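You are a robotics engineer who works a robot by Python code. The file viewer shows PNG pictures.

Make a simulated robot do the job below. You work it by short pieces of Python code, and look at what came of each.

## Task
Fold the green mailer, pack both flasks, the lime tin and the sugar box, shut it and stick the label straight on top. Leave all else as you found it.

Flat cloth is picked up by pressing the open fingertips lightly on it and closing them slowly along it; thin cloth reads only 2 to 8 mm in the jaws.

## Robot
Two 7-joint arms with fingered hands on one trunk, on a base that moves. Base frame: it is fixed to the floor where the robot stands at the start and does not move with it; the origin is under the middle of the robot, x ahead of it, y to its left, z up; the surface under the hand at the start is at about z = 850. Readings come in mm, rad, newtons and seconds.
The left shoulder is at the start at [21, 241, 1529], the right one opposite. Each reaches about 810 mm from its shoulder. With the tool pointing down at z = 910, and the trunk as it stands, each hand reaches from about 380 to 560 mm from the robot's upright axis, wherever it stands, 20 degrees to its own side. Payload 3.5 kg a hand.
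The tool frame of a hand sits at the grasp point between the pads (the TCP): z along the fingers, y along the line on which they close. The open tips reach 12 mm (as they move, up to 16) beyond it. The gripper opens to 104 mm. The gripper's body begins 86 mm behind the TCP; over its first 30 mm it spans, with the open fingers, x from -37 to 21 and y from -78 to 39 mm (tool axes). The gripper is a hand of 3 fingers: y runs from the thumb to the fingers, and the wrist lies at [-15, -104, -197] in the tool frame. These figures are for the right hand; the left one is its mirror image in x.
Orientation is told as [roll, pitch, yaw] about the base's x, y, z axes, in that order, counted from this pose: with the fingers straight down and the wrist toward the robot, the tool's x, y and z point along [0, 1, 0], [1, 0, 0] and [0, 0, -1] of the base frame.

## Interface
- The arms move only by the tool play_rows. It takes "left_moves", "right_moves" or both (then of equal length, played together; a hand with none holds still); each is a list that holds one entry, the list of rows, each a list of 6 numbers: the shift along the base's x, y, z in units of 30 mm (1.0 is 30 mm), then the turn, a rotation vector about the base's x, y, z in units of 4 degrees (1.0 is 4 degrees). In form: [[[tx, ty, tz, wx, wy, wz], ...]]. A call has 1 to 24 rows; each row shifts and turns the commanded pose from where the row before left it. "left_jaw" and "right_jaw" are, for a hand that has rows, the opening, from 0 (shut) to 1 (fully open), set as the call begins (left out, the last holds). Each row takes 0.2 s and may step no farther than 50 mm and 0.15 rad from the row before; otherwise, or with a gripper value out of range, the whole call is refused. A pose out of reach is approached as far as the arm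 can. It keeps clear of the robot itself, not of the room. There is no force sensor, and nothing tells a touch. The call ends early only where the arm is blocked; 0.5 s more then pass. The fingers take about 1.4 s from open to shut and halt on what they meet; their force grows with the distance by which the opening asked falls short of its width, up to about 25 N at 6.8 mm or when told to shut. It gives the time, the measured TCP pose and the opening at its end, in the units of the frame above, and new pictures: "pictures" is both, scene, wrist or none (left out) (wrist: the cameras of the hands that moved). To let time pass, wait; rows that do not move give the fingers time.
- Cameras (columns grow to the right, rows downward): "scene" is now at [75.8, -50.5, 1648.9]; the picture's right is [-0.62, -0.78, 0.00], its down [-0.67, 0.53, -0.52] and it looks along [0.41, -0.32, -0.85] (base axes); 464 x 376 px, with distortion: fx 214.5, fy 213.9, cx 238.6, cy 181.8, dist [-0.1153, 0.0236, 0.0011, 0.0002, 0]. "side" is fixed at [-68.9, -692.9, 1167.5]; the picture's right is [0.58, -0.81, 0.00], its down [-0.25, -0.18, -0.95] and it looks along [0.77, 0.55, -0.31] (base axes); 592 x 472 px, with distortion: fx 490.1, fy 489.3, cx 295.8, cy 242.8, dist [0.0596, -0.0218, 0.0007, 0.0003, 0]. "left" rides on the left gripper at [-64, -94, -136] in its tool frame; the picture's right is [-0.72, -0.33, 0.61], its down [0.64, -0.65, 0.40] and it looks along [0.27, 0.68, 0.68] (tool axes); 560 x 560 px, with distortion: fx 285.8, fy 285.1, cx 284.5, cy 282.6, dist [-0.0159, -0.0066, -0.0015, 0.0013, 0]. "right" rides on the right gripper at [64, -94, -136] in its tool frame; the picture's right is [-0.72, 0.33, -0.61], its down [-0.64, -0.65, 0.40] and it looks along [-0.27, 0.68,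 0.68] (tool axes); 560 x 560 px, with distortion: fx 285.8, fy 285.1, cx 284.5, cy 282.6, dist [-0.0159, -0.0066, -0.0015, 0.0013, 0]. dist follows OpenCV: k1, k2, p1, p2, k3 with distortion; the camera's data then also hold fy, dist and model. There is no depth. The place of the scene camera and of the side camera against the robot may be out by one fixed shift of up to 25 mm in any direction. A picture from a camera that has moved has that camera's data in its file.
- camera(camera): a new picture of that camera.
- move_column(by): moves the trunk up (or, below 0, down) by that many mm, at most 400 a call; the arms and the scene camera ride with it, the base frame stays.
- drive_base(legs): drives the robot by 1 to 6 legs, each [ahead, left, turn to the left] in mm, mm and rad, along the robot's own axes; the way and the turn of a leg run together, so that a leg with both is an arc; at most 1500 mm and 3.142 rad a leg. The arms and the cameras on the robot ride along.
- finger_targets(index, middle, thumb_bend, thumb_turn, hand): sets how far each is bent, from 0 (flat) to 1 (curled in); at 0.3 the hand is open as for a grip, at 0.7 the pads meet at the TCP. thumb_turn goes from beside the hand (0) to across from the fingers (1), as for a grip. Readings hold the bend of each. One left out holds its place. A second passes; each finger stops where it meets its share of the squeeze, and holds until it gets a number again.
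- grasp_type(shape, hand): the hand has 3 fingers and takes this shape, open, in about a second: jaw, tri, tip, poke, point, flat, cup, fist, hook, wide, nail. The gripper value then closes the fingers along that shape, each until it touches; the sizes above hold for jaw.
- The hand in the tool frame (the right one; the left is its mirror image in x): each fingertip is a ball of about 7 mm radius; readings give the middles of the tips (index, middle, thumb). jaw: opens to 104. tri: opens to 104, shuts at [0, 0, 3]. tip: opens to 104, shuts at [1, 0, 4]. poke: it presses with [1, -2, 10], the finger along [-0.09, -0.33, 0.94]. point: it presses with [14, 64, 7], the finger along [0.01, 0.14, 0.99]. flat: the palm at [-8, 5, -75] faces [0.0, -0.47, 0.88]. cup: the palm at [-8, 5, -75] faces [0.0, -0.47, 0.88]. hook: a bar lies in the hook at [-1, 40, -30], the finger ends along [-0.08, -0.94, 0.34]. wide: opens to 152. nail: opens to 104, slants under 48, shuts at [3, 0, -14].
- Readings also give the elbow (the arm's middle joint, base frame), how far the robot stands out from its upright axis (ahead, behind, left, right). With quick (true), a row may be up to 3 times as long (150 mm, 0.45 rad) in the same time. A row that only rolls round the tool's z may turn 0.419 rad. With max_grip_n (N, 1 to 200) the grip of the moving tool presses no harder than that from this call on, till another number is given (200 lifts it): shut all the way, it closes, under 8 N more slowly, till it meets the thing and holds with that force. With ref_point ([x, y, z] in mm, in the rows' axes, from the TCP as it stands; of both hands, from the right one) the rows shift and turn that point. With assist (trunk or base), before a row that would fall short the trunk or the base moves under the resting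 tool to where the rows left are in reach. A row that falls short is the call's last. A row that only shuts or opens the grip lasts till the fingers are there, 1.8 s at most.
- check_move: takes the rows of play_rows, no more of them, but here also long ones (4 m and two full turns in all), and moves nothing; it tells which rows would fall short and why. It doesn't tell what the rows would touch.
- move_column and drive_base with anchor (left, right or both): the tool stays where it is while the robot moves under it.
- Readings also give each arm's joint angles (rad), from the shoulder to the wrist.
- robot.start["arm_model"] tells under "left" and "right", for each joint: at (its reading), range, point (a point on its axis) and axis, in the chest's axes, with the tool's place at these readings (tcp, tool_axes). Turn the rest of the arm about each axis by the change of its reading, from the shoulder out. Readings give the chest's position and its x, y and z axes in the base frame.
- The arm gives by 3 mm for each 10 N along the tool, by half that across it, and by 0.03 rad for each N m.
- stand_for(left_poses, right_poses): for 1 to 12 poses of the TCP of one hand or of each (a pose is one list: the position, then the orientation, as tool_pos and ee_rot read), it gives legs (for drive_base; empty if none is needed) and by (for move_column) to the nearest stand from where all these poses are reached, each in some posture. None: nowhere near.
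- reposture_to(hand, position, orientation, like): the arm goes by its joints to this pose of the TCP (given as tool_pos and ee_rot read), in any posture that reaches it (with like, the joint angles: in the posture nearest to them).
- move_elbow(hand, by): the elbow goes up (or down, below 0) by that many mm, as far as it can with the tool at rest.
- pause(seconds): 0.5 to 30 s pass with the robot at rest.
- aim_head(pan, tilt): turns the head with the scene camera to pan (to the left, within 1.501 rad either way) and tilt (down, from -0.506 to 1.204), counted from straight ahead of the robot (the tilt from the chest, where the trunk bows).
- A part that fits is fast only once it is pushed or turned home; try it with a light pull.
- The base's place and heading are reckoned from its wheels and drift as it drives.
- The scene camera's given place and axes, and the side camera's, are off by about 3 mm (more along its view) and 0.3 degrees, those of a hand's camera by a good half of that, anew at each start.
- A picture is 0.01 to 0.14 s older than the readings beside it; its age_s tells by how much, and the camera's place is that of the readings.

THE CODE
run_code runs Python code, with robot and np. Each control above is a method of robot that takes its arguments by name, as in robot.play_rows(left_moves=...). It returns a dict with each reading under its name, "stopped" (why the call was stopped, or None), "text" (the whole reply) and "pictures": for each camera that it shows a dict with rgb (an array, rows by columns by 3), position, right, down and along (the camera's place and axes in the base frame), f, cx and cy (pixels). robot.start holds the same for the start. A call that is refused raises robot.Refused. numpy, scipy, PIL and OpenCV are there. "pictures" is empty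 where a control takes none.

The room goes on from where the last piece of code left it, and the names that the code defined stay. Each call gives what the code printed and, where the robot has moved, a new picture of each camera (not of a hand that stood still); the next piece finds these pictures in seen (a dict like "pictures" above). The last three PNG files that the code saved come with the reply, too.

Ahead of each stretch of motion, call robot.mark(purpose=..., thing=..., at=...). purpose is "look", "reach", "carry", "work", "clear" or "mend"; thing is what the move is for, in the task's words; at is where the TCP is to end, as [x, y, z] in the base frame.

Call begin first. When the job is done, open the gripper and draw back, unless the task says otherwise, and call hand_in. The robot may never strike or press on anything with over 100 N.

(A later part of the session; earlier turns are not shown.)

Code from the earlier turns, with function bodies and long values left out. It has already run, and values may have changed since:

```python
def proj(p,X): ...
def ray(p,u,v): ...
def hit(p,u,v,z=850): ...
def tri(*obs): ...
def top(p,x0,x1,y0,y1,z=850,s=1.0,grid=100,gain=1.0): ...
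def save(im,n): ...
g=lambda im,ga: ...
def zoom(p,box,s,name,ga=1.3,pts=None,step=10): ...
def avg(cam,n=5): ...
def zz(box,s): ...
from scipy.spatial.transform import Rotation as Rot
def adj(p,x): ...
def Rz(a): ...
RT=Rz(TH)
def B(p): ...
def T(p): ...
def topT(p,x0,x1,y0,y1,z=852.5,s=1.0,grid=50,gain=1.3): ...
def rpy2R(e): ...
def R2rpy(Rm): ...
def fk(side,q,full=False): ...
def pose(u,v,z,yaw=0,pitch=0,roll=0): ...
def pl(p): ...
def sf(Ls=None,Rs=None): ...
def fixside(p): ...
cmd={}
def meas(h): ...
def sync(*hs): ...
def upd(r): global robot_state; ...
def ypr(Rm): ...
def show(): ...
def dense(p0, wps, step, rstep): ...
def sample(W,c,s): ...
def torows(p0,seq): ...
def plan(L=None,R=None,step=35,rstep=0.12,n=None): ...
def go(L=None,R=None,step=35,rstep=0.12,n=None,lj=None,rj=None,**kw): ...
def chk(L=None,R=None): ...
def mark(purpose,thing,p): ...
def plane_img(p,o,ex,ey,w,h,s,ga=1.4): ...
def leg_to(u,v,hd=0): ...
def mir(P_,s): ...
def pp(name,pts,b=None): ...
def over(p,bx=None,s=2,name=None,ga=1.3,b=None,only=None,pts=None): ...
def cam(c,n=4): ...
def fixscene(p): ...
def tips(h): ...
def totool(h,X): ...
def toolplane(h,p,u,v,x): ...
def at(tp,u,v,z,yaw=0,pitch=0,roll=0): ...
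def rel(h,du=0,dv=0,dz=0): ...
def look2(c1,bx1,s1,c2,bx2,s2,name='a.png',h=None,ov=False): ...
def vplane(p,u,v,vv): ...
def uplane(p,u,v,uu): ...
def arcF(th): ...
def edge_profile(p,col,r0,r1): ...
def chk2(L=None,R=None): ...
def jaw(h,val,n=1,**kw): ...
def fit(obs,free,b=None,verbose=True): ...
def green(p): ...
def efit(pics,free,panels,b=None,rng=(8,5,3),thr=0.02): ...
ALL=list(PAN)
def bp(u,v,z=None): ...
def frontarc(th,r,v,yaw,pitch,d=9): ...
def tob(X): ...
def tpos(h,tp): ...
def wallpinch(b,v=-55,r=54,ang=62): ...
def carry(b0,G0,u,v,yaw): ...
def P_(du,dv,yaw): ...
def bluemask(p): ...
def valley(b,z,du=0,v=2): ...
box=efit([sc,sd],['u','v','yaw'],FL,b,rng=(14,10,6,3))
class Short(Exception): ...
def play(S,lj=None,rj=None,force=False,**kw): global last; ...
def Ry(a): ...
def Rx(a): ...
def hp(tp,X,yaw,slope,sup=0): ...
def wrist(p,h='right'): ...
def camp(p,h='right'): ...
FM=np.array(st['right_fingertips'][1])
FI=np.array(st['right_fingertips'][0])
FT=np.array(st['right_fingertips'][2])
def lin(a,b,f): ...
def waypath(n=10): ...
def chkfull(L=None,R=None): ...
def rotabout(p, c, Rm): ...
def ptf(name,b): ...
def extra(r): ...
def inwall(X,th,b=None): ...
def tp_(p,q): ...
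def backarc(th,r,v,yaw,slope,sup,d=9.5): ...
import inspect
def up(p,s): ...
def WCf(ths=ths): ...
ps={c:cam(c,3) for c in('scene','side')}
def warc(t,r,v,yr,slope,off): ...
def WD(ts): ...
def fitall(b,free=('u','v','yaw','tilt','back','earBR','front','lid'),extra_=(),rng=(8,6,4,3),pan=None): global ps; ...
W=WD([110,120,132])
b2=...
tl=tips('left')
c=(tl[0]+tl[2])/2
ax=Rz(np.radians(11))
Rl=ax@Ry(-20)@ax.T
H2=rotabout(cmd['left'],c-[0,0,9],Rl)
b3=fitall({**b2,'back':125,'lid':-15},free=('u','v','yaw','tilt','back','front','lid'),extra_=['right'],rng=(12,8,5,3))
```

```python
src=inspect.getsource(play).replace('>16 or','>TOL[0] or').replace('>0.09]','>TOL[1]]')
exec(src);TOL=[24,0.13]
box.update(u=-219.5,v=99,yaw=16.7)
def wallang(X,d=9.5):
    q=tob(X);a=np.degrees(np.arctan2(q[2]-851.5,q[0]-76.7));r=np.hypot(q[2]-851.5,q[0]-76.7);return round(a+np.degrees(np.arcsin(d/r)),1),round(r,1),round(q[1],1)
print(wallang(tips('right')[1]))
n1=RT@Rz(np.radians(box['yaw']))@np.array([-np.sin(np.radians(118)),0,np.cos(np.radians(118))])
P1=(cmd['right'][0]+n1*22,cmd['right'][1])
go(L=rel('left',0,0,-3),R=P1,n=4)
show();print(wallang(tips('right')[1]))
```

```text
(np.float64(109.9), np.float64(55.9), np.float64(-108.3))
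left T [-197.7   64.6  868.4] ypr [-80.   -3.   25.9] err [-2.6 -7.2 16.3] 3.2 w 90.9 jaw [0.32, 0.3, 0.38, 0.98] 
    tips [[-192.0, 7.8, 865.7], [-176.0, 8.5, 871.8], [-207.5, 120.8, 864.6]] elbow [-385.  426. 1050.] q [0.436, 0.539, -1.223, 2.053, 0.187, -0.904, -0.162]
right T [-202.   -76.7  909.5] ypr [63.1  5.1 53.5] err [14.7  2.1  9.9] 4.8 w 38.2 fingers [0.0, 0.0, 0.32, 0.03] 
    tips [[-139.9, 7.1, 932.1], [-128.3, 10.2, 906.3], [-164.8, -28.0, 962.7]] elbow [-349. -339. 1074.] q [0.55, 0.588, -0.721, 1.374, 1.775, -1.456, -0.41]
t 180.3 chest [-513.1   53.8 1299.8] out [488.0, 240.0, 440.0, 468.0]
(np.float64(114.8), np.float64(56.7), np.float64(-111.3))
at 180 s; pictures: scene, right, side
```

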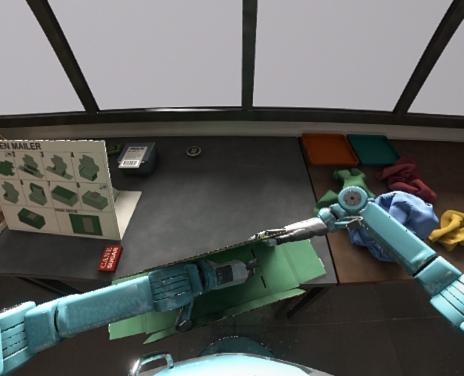

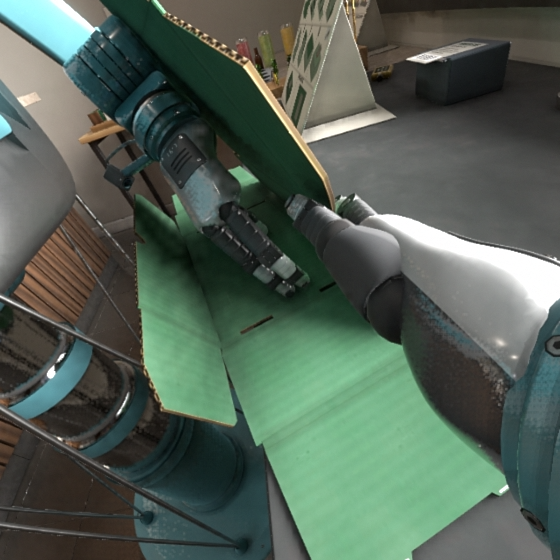

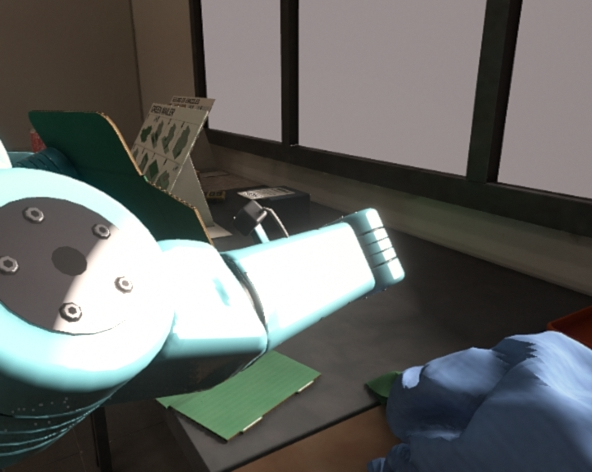

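```python
def fh(u,v,z,yr,slope,sup,h='right'):   # middle fingertip at box coordinates, z above the base
    return hp(FM,bp(u,v,851.5+z),box['yaw']+yr,slope,sup)
W=[fh(66,-107,52,83,28,74),fh(87,-110,52,84,28,90),fh(94,-148,50,85,28,98),fh(73,-163,50,84,28,98),fh(55,-150,49,82,28,96),fh(50,-130,49,82,28,95),fh(50,-110,49,82,28,95)]
print(chkfull(R=W))
for p in W: print(np.round(wrist(p)),np.round(tob(tp_(p,FI))),np.round(tob(tp_(p,FT))))
mark('work','right back ear of the green mailer',W[-1])
go(L=rel('left',0,0,2),R=W,step=14,rstep=0.09)
show()
b3=fitall({**box,'back':60,'lid':-5,'earBR':98},free=('u','v','yaw','tilt','back','front','lid'),extra_=['right'],rng=(12,8,5,3))
over(ps['right'],(0,0,560,560),2,'b.png',ga=1.8,b=b3,pts=tips('right'));None
```

```text
every row is in reach
[ -72. -221. 1032.] [  59. -104.  927.] [  41. -131.  971.]
[ -47. -219. 1029.] [  86. -108.  928.] [  76. -134.  975.]
[ -26. -253. 1025.] [  97. -146.  926.] [  90. -173.  973.]
[ -46. -274. 1025.] [  76. -161.  926.] [  69. -188.  973.]
[ -75. -269. 1025.] [  57. -148.  925.] [  48. -174.  972.]
[ -85. -251. 1025.] [  51. -128.  925.] [  42. -154.  972.]
[ -91. -232. 1025.] [  51. -108.  925.] [  42. -134.  972.]
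left T [-196.1   67.4  862.8] ypr [-79.2  -1.1  26.4] err [-1.1 -4.3  8.7] 1.2 w 89.5 jaw [0.34, 0.34, 0.38, 0.97] 
    tips [[-187.9, 12.7, 858.6], [-174.7, 17.8, 864.5], [-207.2, 124.9, 861.4]] elbow [-383.  424. 1049.] q [0.436, 0.534, -1.223, 2.04, 0.175, -0.93, -0.162]
right T [-209.1  -63.1  950.8] ypr [54.7 24.8 74.9] err [ 0.8 -5.2  0.7] 1.8 w 34.2 fingers [0.05, 0.04, 0.32, 0.03] 
    tips [[-141.8, 0.3, 927.8], [-149.3, -0.2, 902.0], [-141.0, -24.3, 969.1]] elbow [-348. -343. 1080.] q [0.559, 0.606, -0.733, 1.386, 1.887, -1.482, 0.131]
t 185.8 chest [-513.9   51.8 1300.9] out [487.0, 240.0, 437.0, 474.0]
{'u': np.float64(-216.6), 'v': np.float64(100.2), 'yaw': np.float64(17.9), 'tilt': np.float64(1.6), 'back': np.float64(65.1), 'front': np.float64(68.9), 'lid': np.float64(-23.8)} n [229, 102, 120] med 0.96
at 186 s; pictures: scene, right, left, side, a.png, b.png
```

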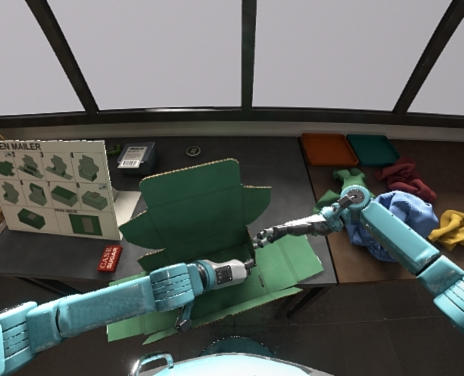

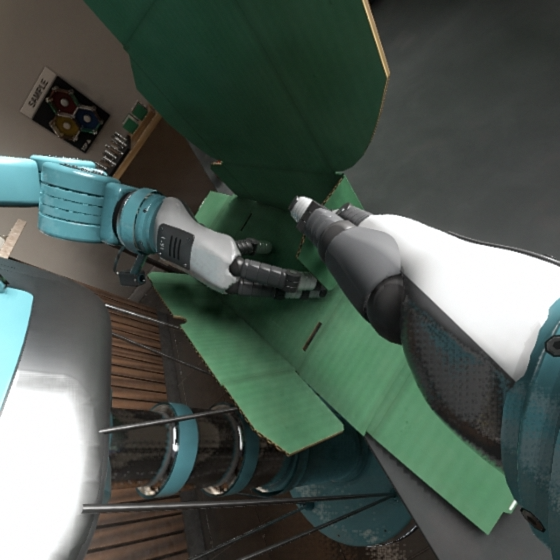

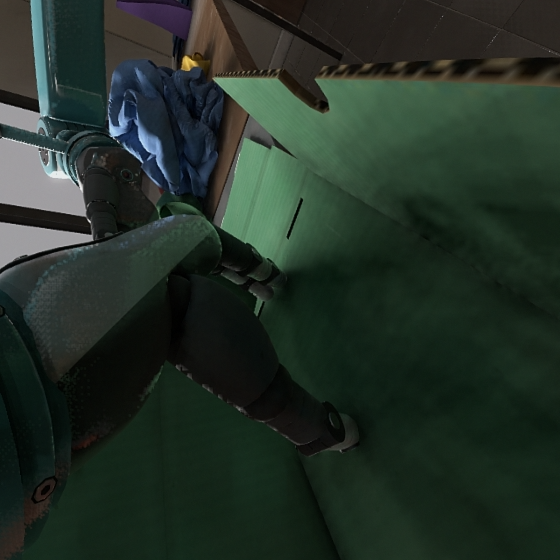

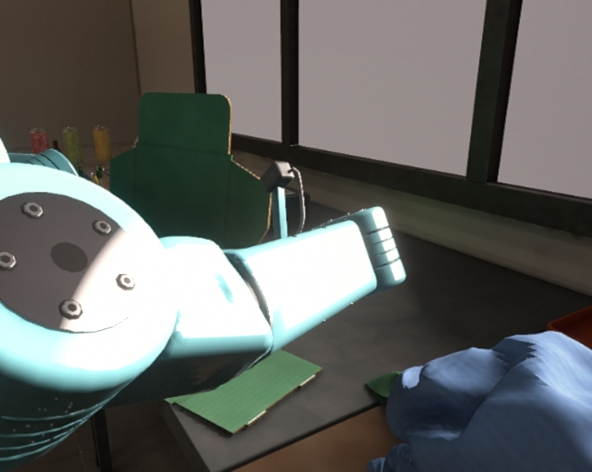

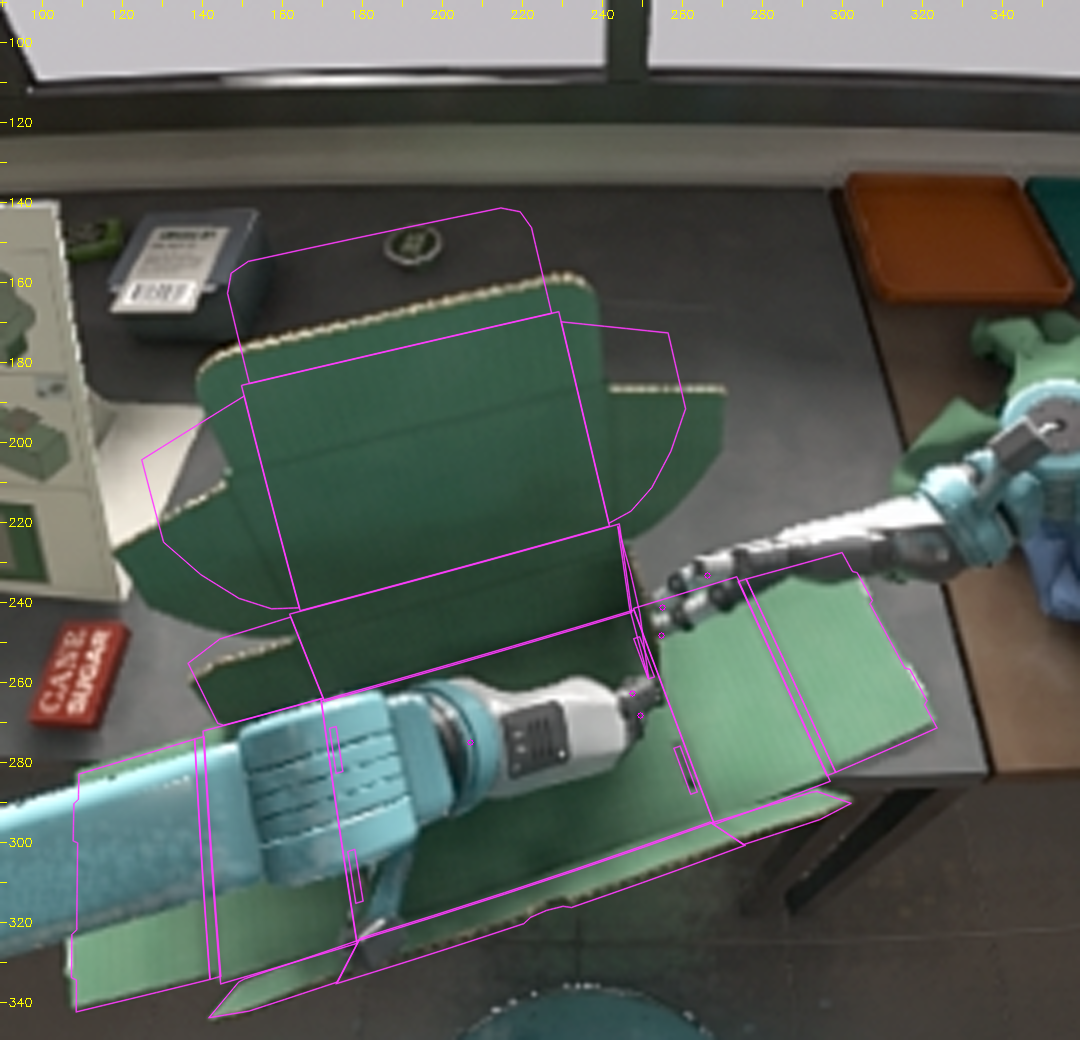

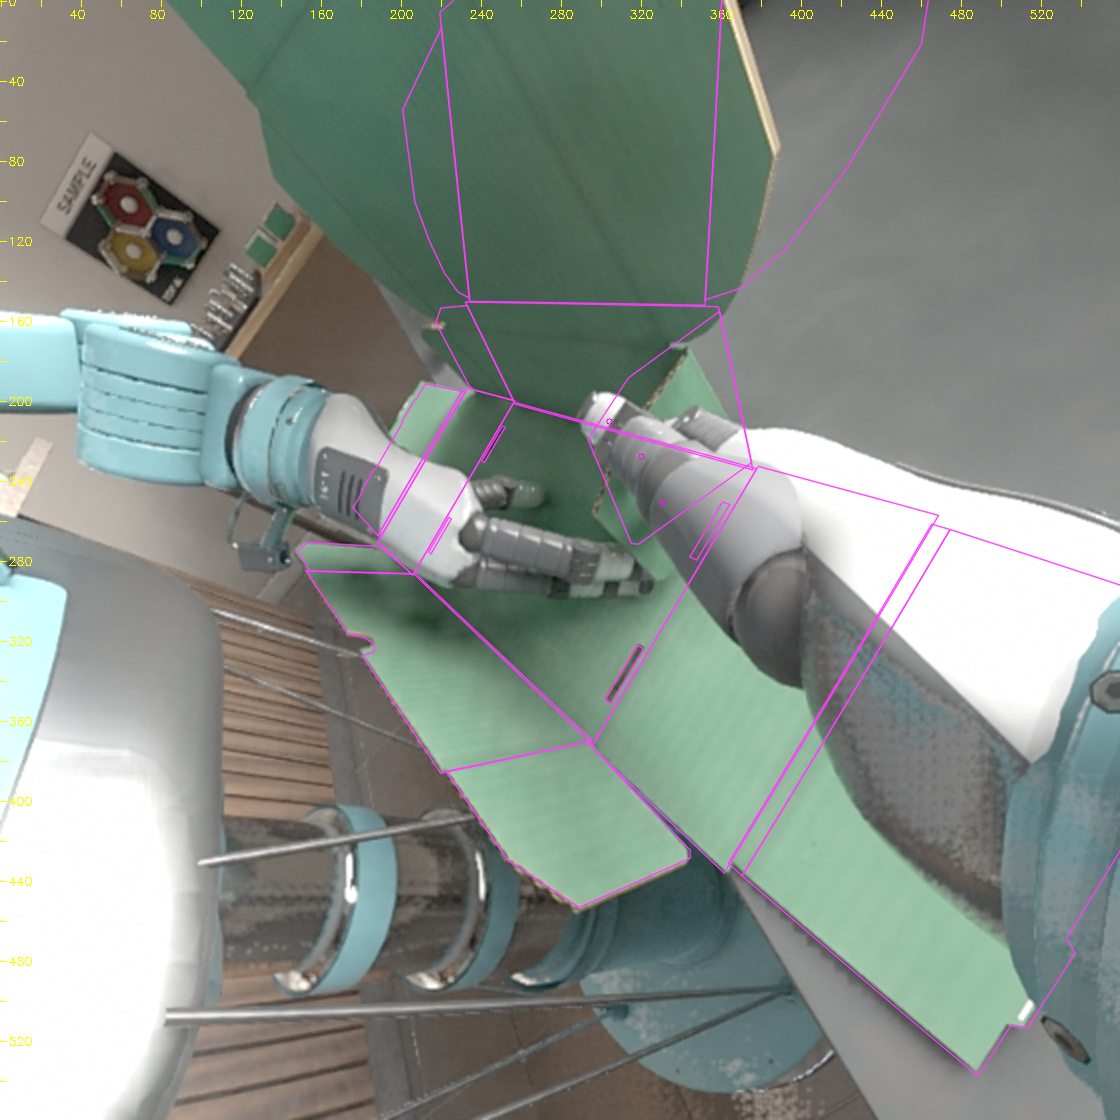

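```python
b3=efit(list(ps.values()),['u','v','yaw','back','lid','earBR'],ALL,{**b3,'back':77,'lid':-6,'earBR':92,'tilt':0},rng=(12,8,5,3))
box.update(u=b3['u'],v=b3['v'],yaw=b3['yaw'])
W=[fh(46,-180,50,80,28,90),fh(10,-203,46,76,28,80),fh(-85,-203,36,72,28,60),fh(-116,-192,32,70,28,54),fh(-112,-168,30,70,28,52),fh(-80,-166,32,72,28,56),fh(-48,-158,38,74,28,66),fh(-38,-138,42,76,28,76),fh(-36,-112,42,78,28,82)]
print(chkfull(R=W))
for p in W: print(np.round(wrist(p)),np.round(tob(tp_(p,FI))),np.round(tob(tp_(p,FT))),np.round(camp(p,'right')))
```

```text
{'u': np.float64(-217.4), 'v': np.float64(100.4), 'yaw': np.float64(17.9), 'back': np.float64(81.4), 'lid': np.float64(1.2), 'earBR': np.float64(95.6)} n [349, 142, 199] med 1.02
every row is in reach
[ -72. -296. 1027.] [  46. -177.  926.] [  33. -203.  973.] [-125. -226. 1075.]
[-116. -331. 1025.] [   6. -200.  922.] [ -13. -224.  967.] [-176. -262. 1066.]
[-224. -360. 1019.] [ -96. -199.  909.] [-126. -222.  949.] [-300. -297. 1039.]
[-265. -358. 1016.] [-129. -187.  904.] [-162. -210.  942.] [-344. -297. 1029.]
[-269. -334. 1014.] [-126. -163.  901.] [-159. -186.  938.] [-349. -274. 1025.]
[-230. -322. 1015.] [ -93. -162.  904.] [-124. -185.  943.] [-310. -263. 1031.]
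[-194. -305. 1020.] [ -57. -154.  912.] [ -83. -178.  954.] [-266. -242. 1047.]
[-182. -283. 1022.] [ -44. -135.  917.] [ -65. -159.  961.] [-246. -217. 1059.]
[-179. -258. 1020.] [ -40. -109.  918.] [ -57. -134.  963.] [-240. -190. 1063.]
at 188 s; pictures: scene, side
```

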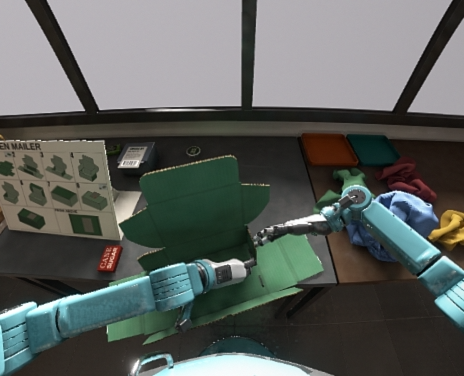

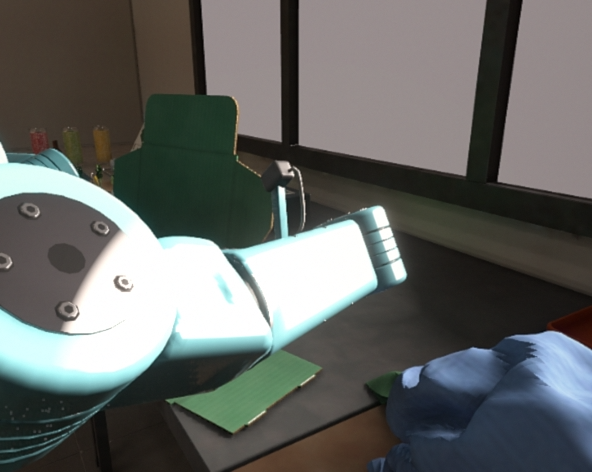

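```python
W=[fh(46,-180,52,80,32,90),fh(10,-203,50,76,35,80),fh(-85,-203,38,72,33,60),fh(-116,-192,32,70,30,54),fh(-112,-168,30,70,28,52),fh(-80,-166,32,72,28,56),fh(-48,-158,38,74,28,66),fh(-38,-138,42,76,28,76),fh(-36,-112,42,78,28,82)]
mark('work','right front ear of the green mailer',W[-1])
go(R=W[:4],step=30)
go(R=W[4:],step=15)
show()
b3=fitall({**box,'back':55,'lid':-5,'earBR':45,'earFR':92,'front':75},free=('u','v','yaw','back','front','lid','earBR','earFR'),extra_=['right'],rng=(14,10,6,4,3))
over(ps['right'],(0,0,560,560),2,'b.png',ga=1.8,b=b3,pts=tips('right'));None
```

```text
left T [-194.3   66.6  864.8] ypr [-78.9  -1.7  26.2] err [ 0.7 -5.2 10.7] 1.7 w 90.8 jaw [0.34, 0.32, 0.38, 0.97] 
    tips [[-187.8, 14.1, 860.3], [-172.0, 13.2, 866.6], [-205.5, 122.2, 861.8]] elbow [-386.  424. 1047.] q [0.433, 0.534, -1.218, 2.037, 0.171, -0.92, -0.155]
right T [-290.1  -93.3  927.8] ypr [55.1 17.4 65.9] err [ 1.2 -4.9  0.8] 1.5 w 34.6 fingers [0.07, 0.04, 0.33, 0.07] 
    tips [[-225.9, -27.1, 916.7], [-224.9, -26.0, 892.7], [-229.4, -50.9, 959.6]] elbow [-419. -395. 1090.] q [0.295, 0.819, -0.691, 1.717, 1.866, -1.312, -0.056]
t 193.3 chest [-513.1   51.3 1300.5] out [401.0, 240.0, 437.0, 527.0]
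{'u': np.float64(-217.0), 'v': np.float64(100.2), 'yaw': np.float64(18.1), 'back': np.float64(51.9), 'front': np.float64(79.3), 'lid': np.float64(-0.8), 'earBR': np.float64(51.0), 'earFR': np.float64(97.0)} n [387, 151, 227] med 0.78
at 194 s; pictures: scene, right, side, a.png, b.png
```

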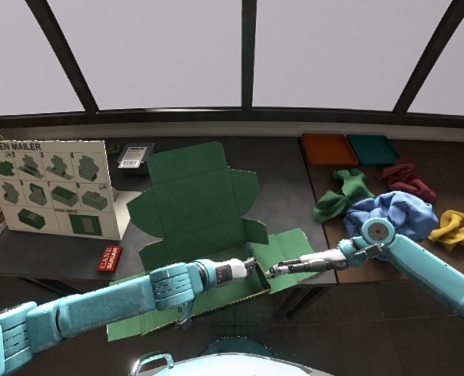

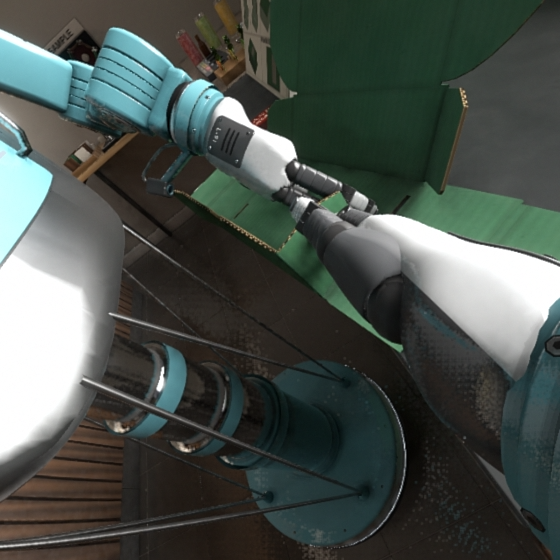

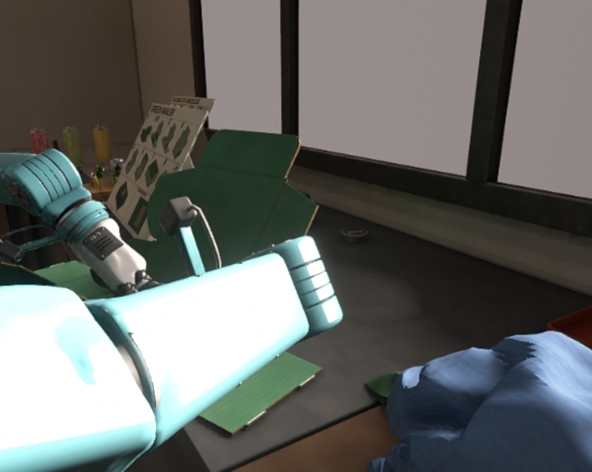

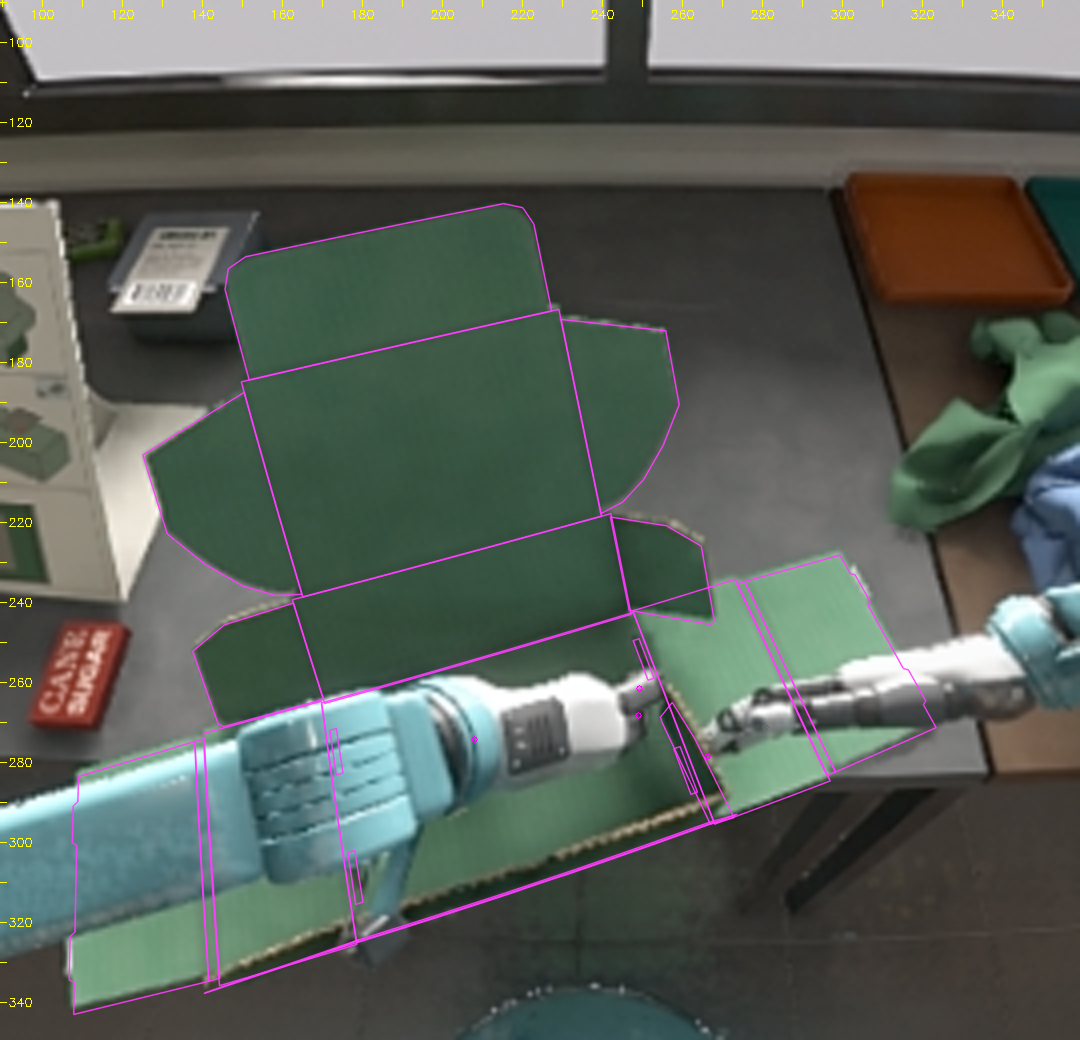

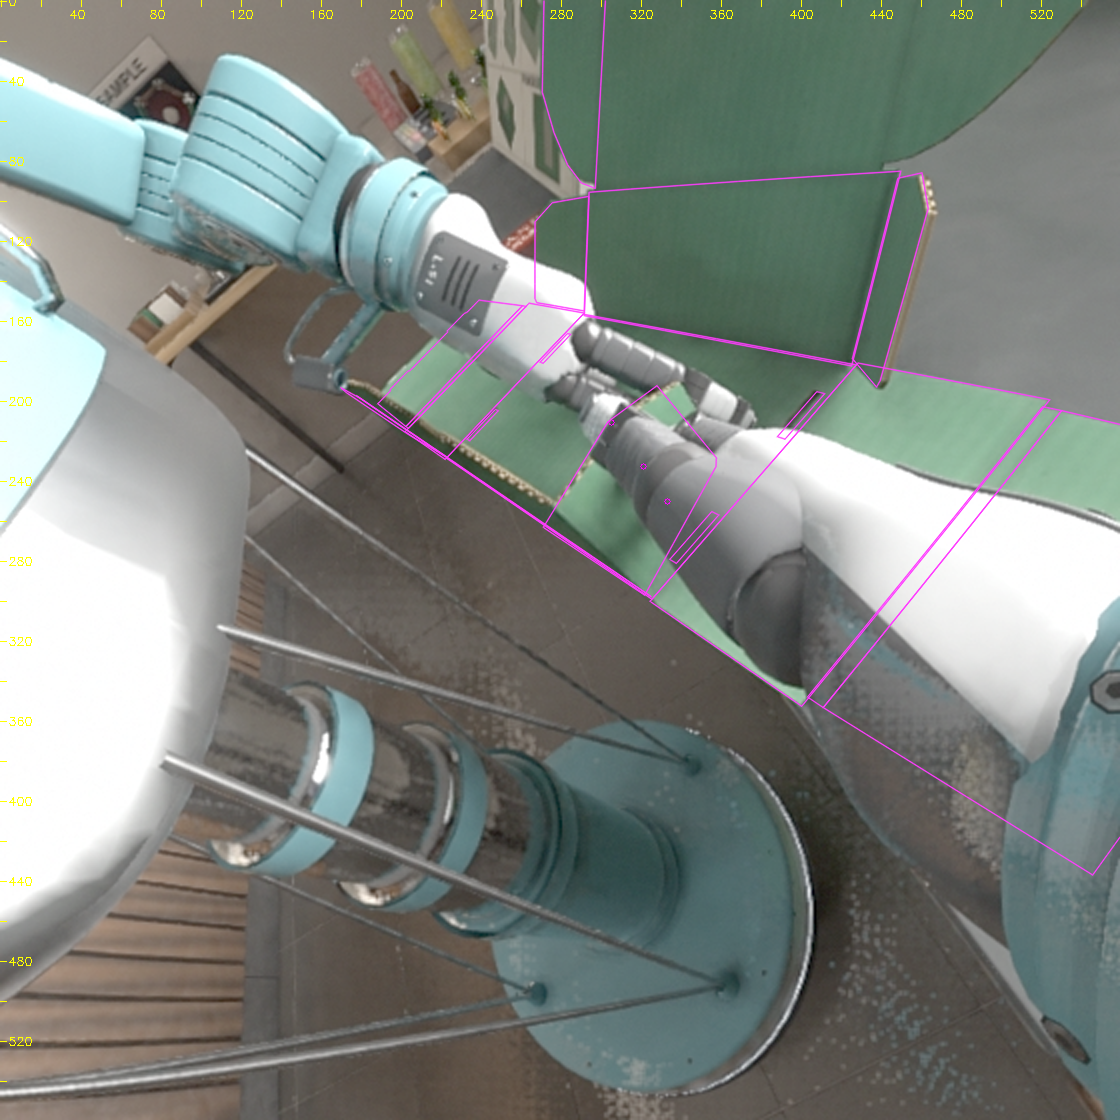

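```python
box.update(u=b3['u'],v=b3['v'],yaw=b3['yaw'],back=52,lid=-1,earBR=51,earFR=48,front=67)
def bpose(u,v,z,yaw,pitch=0,roll=0,b=None):
    b=b or box;q=Rz(np.radians(b['yaw']))@np.array([u,v,0.])+[b['u'],b['v'],0];return pose(q[0],q[1],z,b['yaw']+yaw,pitch,roll)
bt={**box,'u':-176,'v':85,'yaw':0}
bm={**box,'u':-199,'v':93,'yaw':8}
R1=[fh(-40,-175,48,74,28,70),hp(FM,[-262,-130,900],70,24,45),hp(FM,[-290,-125,880],58,20,25)]
L1=[pose(-195,72,872,-79,0,22),bpose(35,25,872,-95,0,12),bpose(58,40,867,-95.3,0,10)]
L2=[bpose(69,40,867,-95.3,0,10),bpose(69,40,867,-95.3,0,10,bm),bpose(69,40,867,-95.3,0,10,bt)]
print(chkfull(R=R1),chkfull(L=L1+L2))
mark('clear','right front ear of the green mailer',R1[-1])
go(R=R1[:1],step=25)
mark('reach','green mailer',L1[-1])
go(L=L1,R=R1[1:],step=22)
mark('work','green mailer',L2[-1])
go(L=L2,step=12)
show()
b3=fitall(bt,free=('u','v','yaw','back','front','lid','earBR','earFR'),extra_=['right'],rng=(14,10,6,4,3))
over(ps['right'],(0,0,560,560),2,'b.png',ga=1.8,b=b3,pts=tips('right'));None
```

```text
every row is in reach every row is in reach
left T [-107.2  124.6  866.2] ypr [-95.1  -0.1  10. ] err [-0.2 -0.4 -0.8] 0.2 w 97.4 jaw [0.3, 0.3, 0.35, 0.97] 
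    tips [[-117.8, 67.3, 861.6], [-101.2, 64.5, 864.6], [-101.5, 184.3, 864.5]] elbow [-300.  439. 1113.] q [0.84, 0.576, -1.225, 1.587, 1.316, -0.888, -0.953]
right T [-374.4 -176.4  835.9] ypr [ 42.6 -14.6  23.9] err [ 0.9  1.9 -4.6] 0.3 w 33.8 fingers [0.05, 0.04, 0.33, 0.06] 
    tips [[-315.1, -118.0, 883.6], [-294.9, -123.8, 866.2], [-354.4, -137.3, 903.4]] elbow [-605. -434. 1166.] q [-0.806, 0.972, -0.12, 1.997, 2.068, -0.501, -1.361]
t 201.9 chest [-512.6   53.4 1300.2] out [474.0, 240.0, 456.0, 564.0]
{'u': np.float64(-157.0), 'v': np.float64(100.8), 'yaw': np.float64(14.4), 'back': np.float64(46.2), 'front': np.float64(75.1), 'lid': np.float64(1.8), 'earBR': np.float64(48.9), 'earFR': np.float64(291.5)} n [410, 361, 269] med 0.77
at 202 s; pictures: scene, right, left, side, a.png, b.png
```

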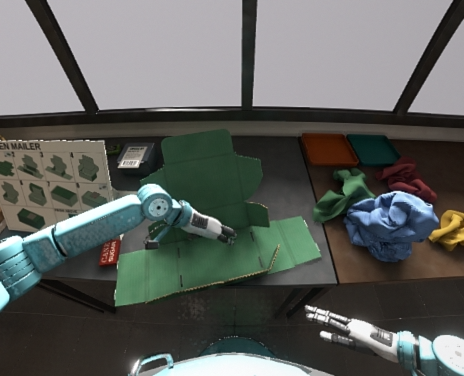

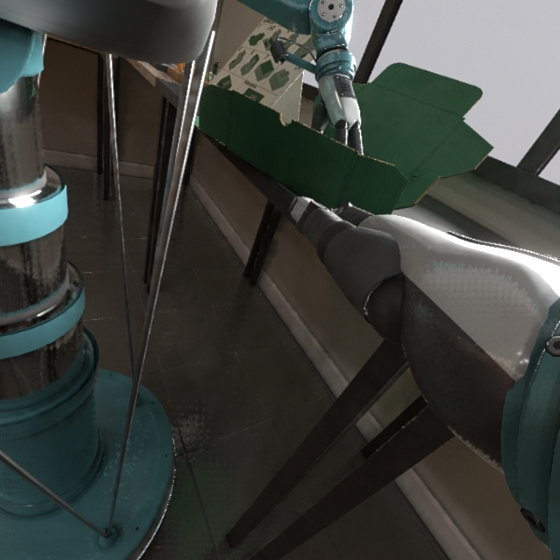

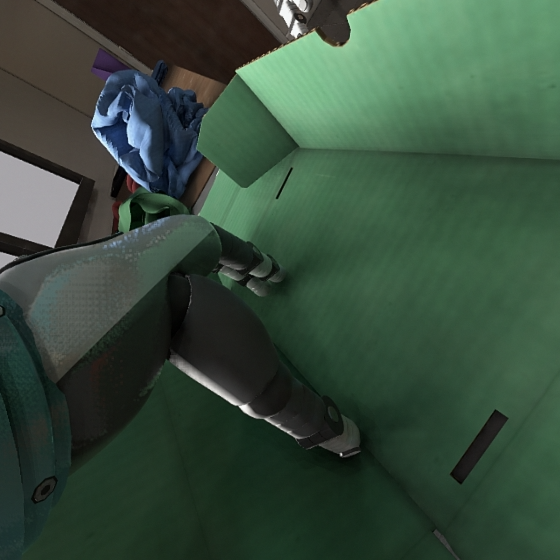

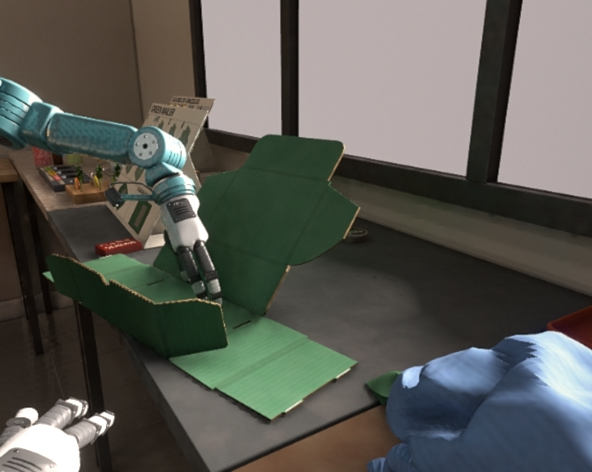

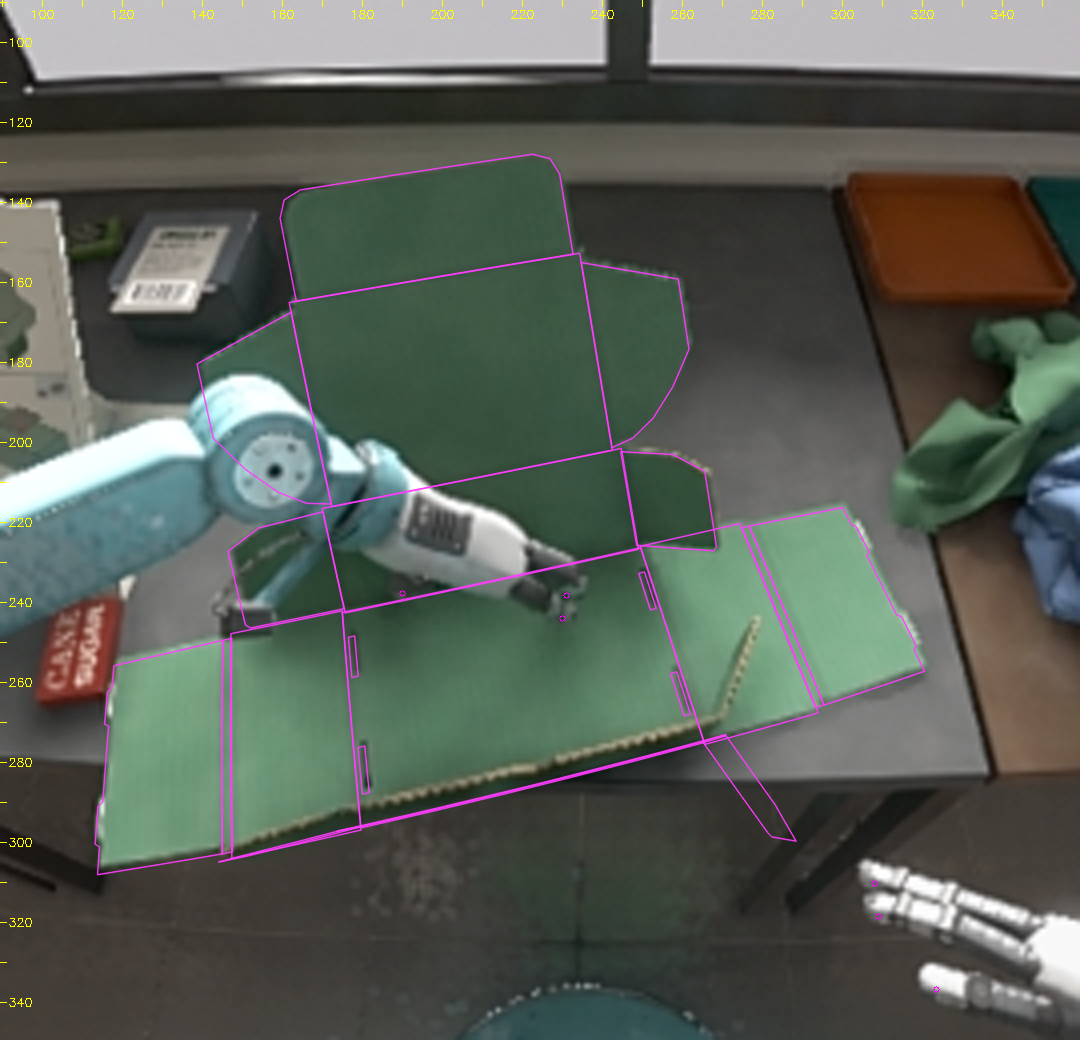

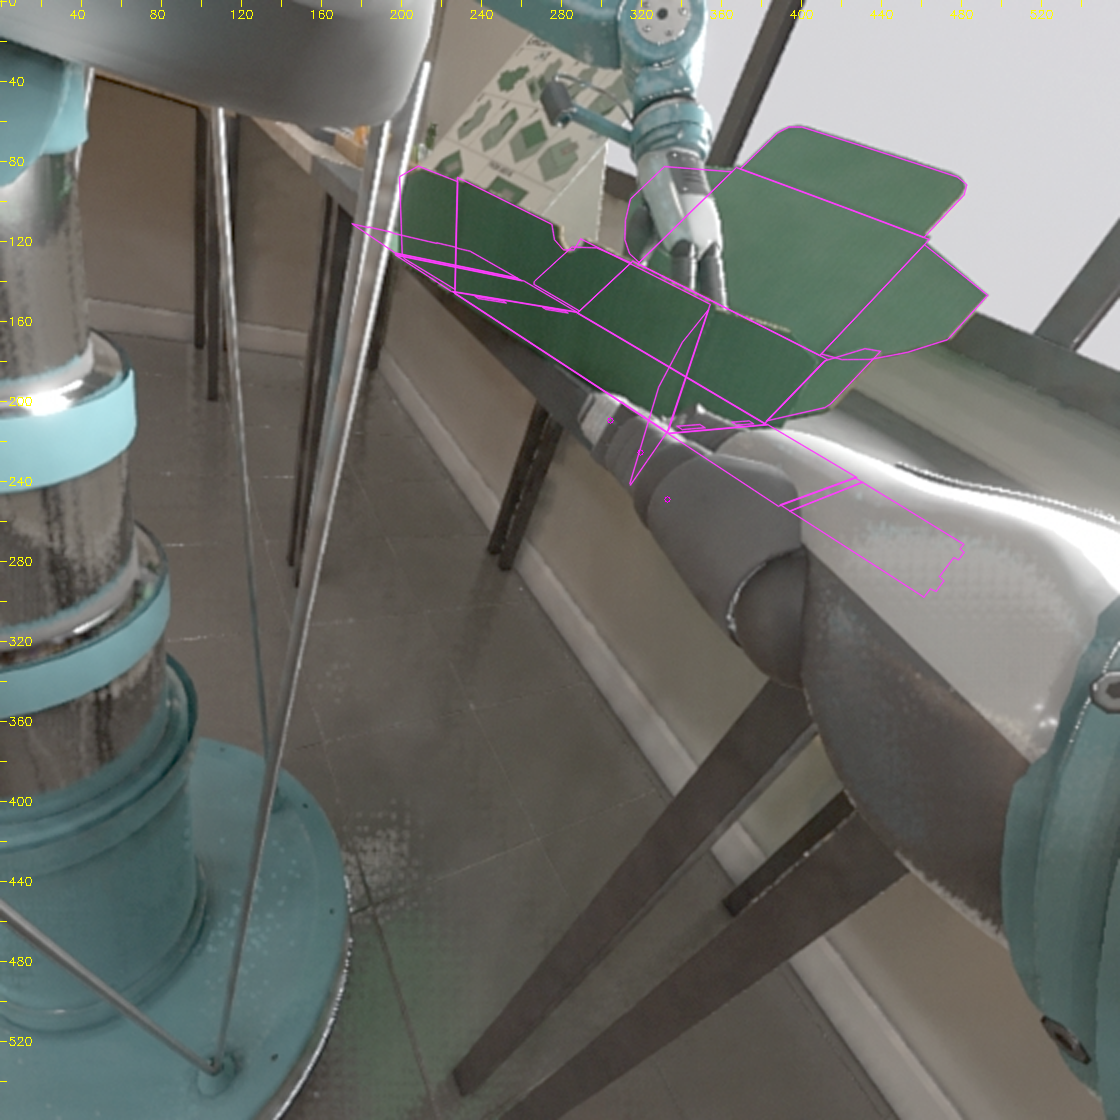

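```python
b3=efit(list(ps.values()),['u','v','yaw','back','front','lid','earBR','earFR'],ALL,{**b3,'earFR':52,'front':78},rng=(10,6,4,3))
box.update({k:b3[k] for k in('u','v','yaw','back','front','lid','earBR','earFR')})
MX=np.array([-1,1,1.])
def fhl(u,v,z,yr,slope,sup): return hp(np.array(FM)*MX,bp(u,v,851.5+z),box['yaw']-yr,slope,-sup)
def cardgap(X):  # distance in front of the card's face (only counts for v>375)
    n=np.array([-255,0,151.]);n/=np.linalg.norm(n);return round(float((np.array(X)-[-106,0,850])@n))
WE=[fhl(110,208,75,76,32,112),fhl(123,200,29,76,30,122),fhl(122,164,26,76,28,124),fhl(96,163,42,78,28,110),fhl(73,160,50,80,28,100),fhl(55,150,49,80,28,96),fhl(50,130,49,82,28,95),fhl(50,108,49,82,28,95)]
WF=[fhl(46,178,52,80,28,90),fhl(10,203,48,78,28,80),fhl(-80,203,38,74,28,62),fhl(-110,192,32,72,28,56),fhl(-106,168,30,72,28,54),fhl(-78,166,32,72,28,58),fhl(-48,158,38,74,28,66),fhl(-38,138,42,76,28,76),fhl(-36,110,42,78,28,82)]
for p in WE+WF:
    w=wrist(p,'left');c=camp(p,'left');print(np.round(w),cardgap(w),np.round(c),cardgap(c),'idx',np.round(tob(tp_(p,np.array(FI)*MX))),'th',np.round(tob(tp_(p,np.array(FT)*MX))))
PR=bpose(0,-38,853,90,0,-4)
Lup=[bpose(30,70,960,-92,0,6),bpose(60,150,975,-88,-10,-25)]
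print(chkfull(L=Lup+WE+WF));print(chkfull(R=[bpose(-120,-120,990,80,0,-10),bpose(0,-38,930,90,0,-4),PR]))
print(np.round(T(WE[0][0])),Rot.from_matrix(WE[0][1]@cmd['left'][1].T).magnitude(),Rot.from_matrix(PR[1]@cmd['right'][1].T).magnitude())
```

```text
{'u': np.float64(-157.0), 'v': np.float64(99.9), 'yaw': np.float64(14.5), 'back': np.float64(46.3), 'front': np.float64(78.5), 'lid': np.float64(1.6), 'earBR': np.float64(49.4), 'earFR': np.float64(47.8)} n [426, 396, 282] med 0.96
[-207.  542. 1065.] 196 [-174.  462. 1116.] 194 idx [118. 207. 950.] th [116. 230. 999.]
[-196.  541. 1009.] 159 [-151.  471. 1064.] 148 idx [135. 201. 903.] th [136. 228. 950.]
[-190.  510.  997.] 148 [-143.  443. 1055.] 137 idx [134. 166. 899.] th [136. 195. 945.]
[-205.  506. 1015.] 170 [-180.  428. 1072.] 177 idx [103. 163. 917.] th [100. 190. 965.]
[-217.  501. 1025.] 185 [-210.  416. 1079.] 206 idx [ 76. 158. 926.] th [ 69. 184. 973.]
[-232.  486. 1025.] 197 [-230.  401. 1077.] 222 idx [ 57. 148. 925.] th [ 48. 174. 972.]
[-223.  469. 1025.] 190 [-226.  383. 1076.] 219 idx [ 51. 128. 925.] th [ 42. 154. 972.]
[-218.  447. 1025.] 185 [-220.  361. 1076.] 214 idx [ 51. 106. 925.] th [ 42. 132. 972.]
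[-247.  511. 1029.] 212 [-253.  423. 1077.] 243 idx [ 46. 175. 928.] th [ 33. 201. 975.]
[-295.  522. 1027.] 253 [-312.  432. 1068.] 288 idx [  6. 200. 924.] th [-12. 225. 969.]
[-396.  490. 1020.] 337 [-428.  398. 1043.] 376 idx [-91. 199. 912.] th [-119.  223.  952.]
[-430.  468. 1015.] 363 [-465.  375. 1031.] 401 idx [-123.  188.  904.] th [-154.  211.  943.]
[-420.  445. 1014.] 354 [-457.  353. 1027.] 392 idx [-120.  164.  902.] th [-151.  187.  940.]
[-393.  451. 1015.] 331 [-426.  358. 1033.] 368 idx [-90. 162. 905.] th [-120.  185.  944.]
[-354.  455. 1020.] 300 [-382.  363. 1047.] 338 idx [-57. 154. 912.] th [-83. 178. 954.]
[-333.  443. 1022.] 282 [-351.  352. 1059.] 318 idx [-44. 135. 917.] th [-65. 159. 961.]
[-316.  421. 1020.] 268 [-331.  331. 1063.] 302 idx [-40. 107. 918.] th [-57. 132. 963.]
every row is in reach
every row is in reach
[-183.  330.  999.] 2.4491919690268404 1.1440893833923593
at 204 s; pictures: scene, side
```

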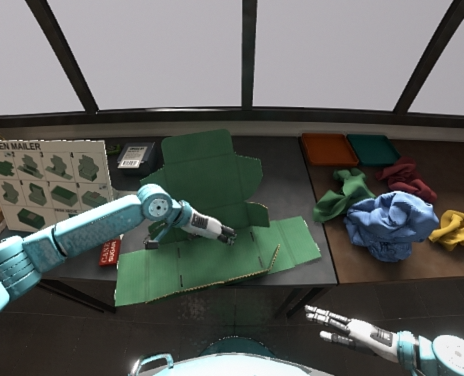

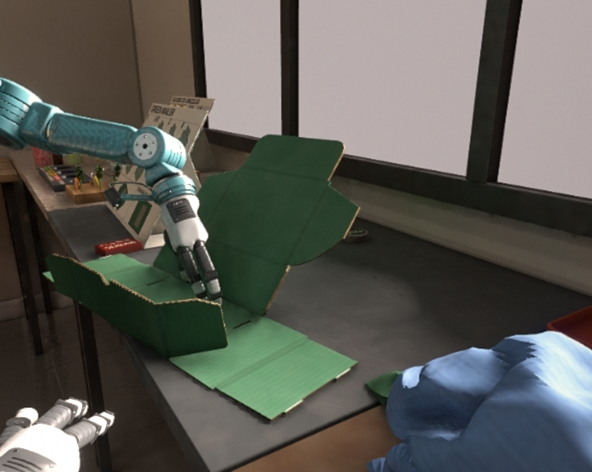

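```python
La=bpose(30,70,965,-92,0,4)
mark('clear','green mailer',La)
go(L=[bpose(50,30,880,-105,0,8),La],R=[bpose(-190,-200,930,55,-5,15)],step=35)
upd(robot.grasp_type(shape='flat',hand='left'));upd(robot.grasp_type(shape='jaw',hand='right'))
LT=[fhl(60,110,122,85,34,50),fhl(92,196,100,78,32,98),WE[0]]
RT_=[bpose(-110,-110,985,80,0,0),bpose(-5,-42,965,90,0,-4),bpose(0,-38,900,90,0,-4)]
print(chkfull(L=LT,R=RT_))
mark('reach','left back ear of the green mailer',WE[1])
go(L=LT,R=RT_,step=35,rstep=0.13)
go(L=WE[1],R=[bpose(0,-38,868,90,0,-4),bpose(0,-38,851,90,0,-4)],n=6)
show()
b3=fitall(box,free=('u','v','yaw','back','front','lid'),extra_=['left'],rng=(6,4,3))
over(ps['left'],(0,0,560,560),2,'b.png',ga=1.8,b=b3,pts=tips('left'));None
```

```text
every row is in reach
left T [-161.9  327.2  960.7] ypr [-16.9  42.6 -94.6] err [-2.2  0.9 -0.6] 0.1 w 0.0 flat [0.02, 0.0, 0.7, 0.0] 
    tips [[-84.4, 325.3, 904.2], [-90.3, 325.2, 880.2], [-84.4, 356.1, 949.8]] elbow [-430.  555. 1165.] q [0.387, 1.126, -0.878, 1.377, 2.642, -1.026, 0.229]
right T [-148.4   64.2  860.4] ypr [104.6  -1.9  -4.9] err [-0.9  1.   9.4] 2.2 w 103.5 jaw [0.3, 0.31, 0.29, 0.97] 
    tips [[-169.4, 119.7, 858.2], [-153.3, 123.2, 860.1], [-132.2, 5.6, 856.7]] elbow [-312. -247. 1065.] q [0.667, 0.283, -0.984, 1.482, 1.173, -1.175, -1.059]
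t 213.8 chest [-514.5   52.8 1300.5] out [466.0, 240.0, 570.0, 377.0]
{'u': np.float64(-156.2), 'v': np.float64(97.6), 'yaw': np.float64(14.5), 'back': np.float64(51.3), 'front': np.float64(75.3), 'lid': np.float64(-4.4)} n [395, 221, 226] med 0.76
at 214 s; pictures: scene, right, left, side, a.png, b.png
```

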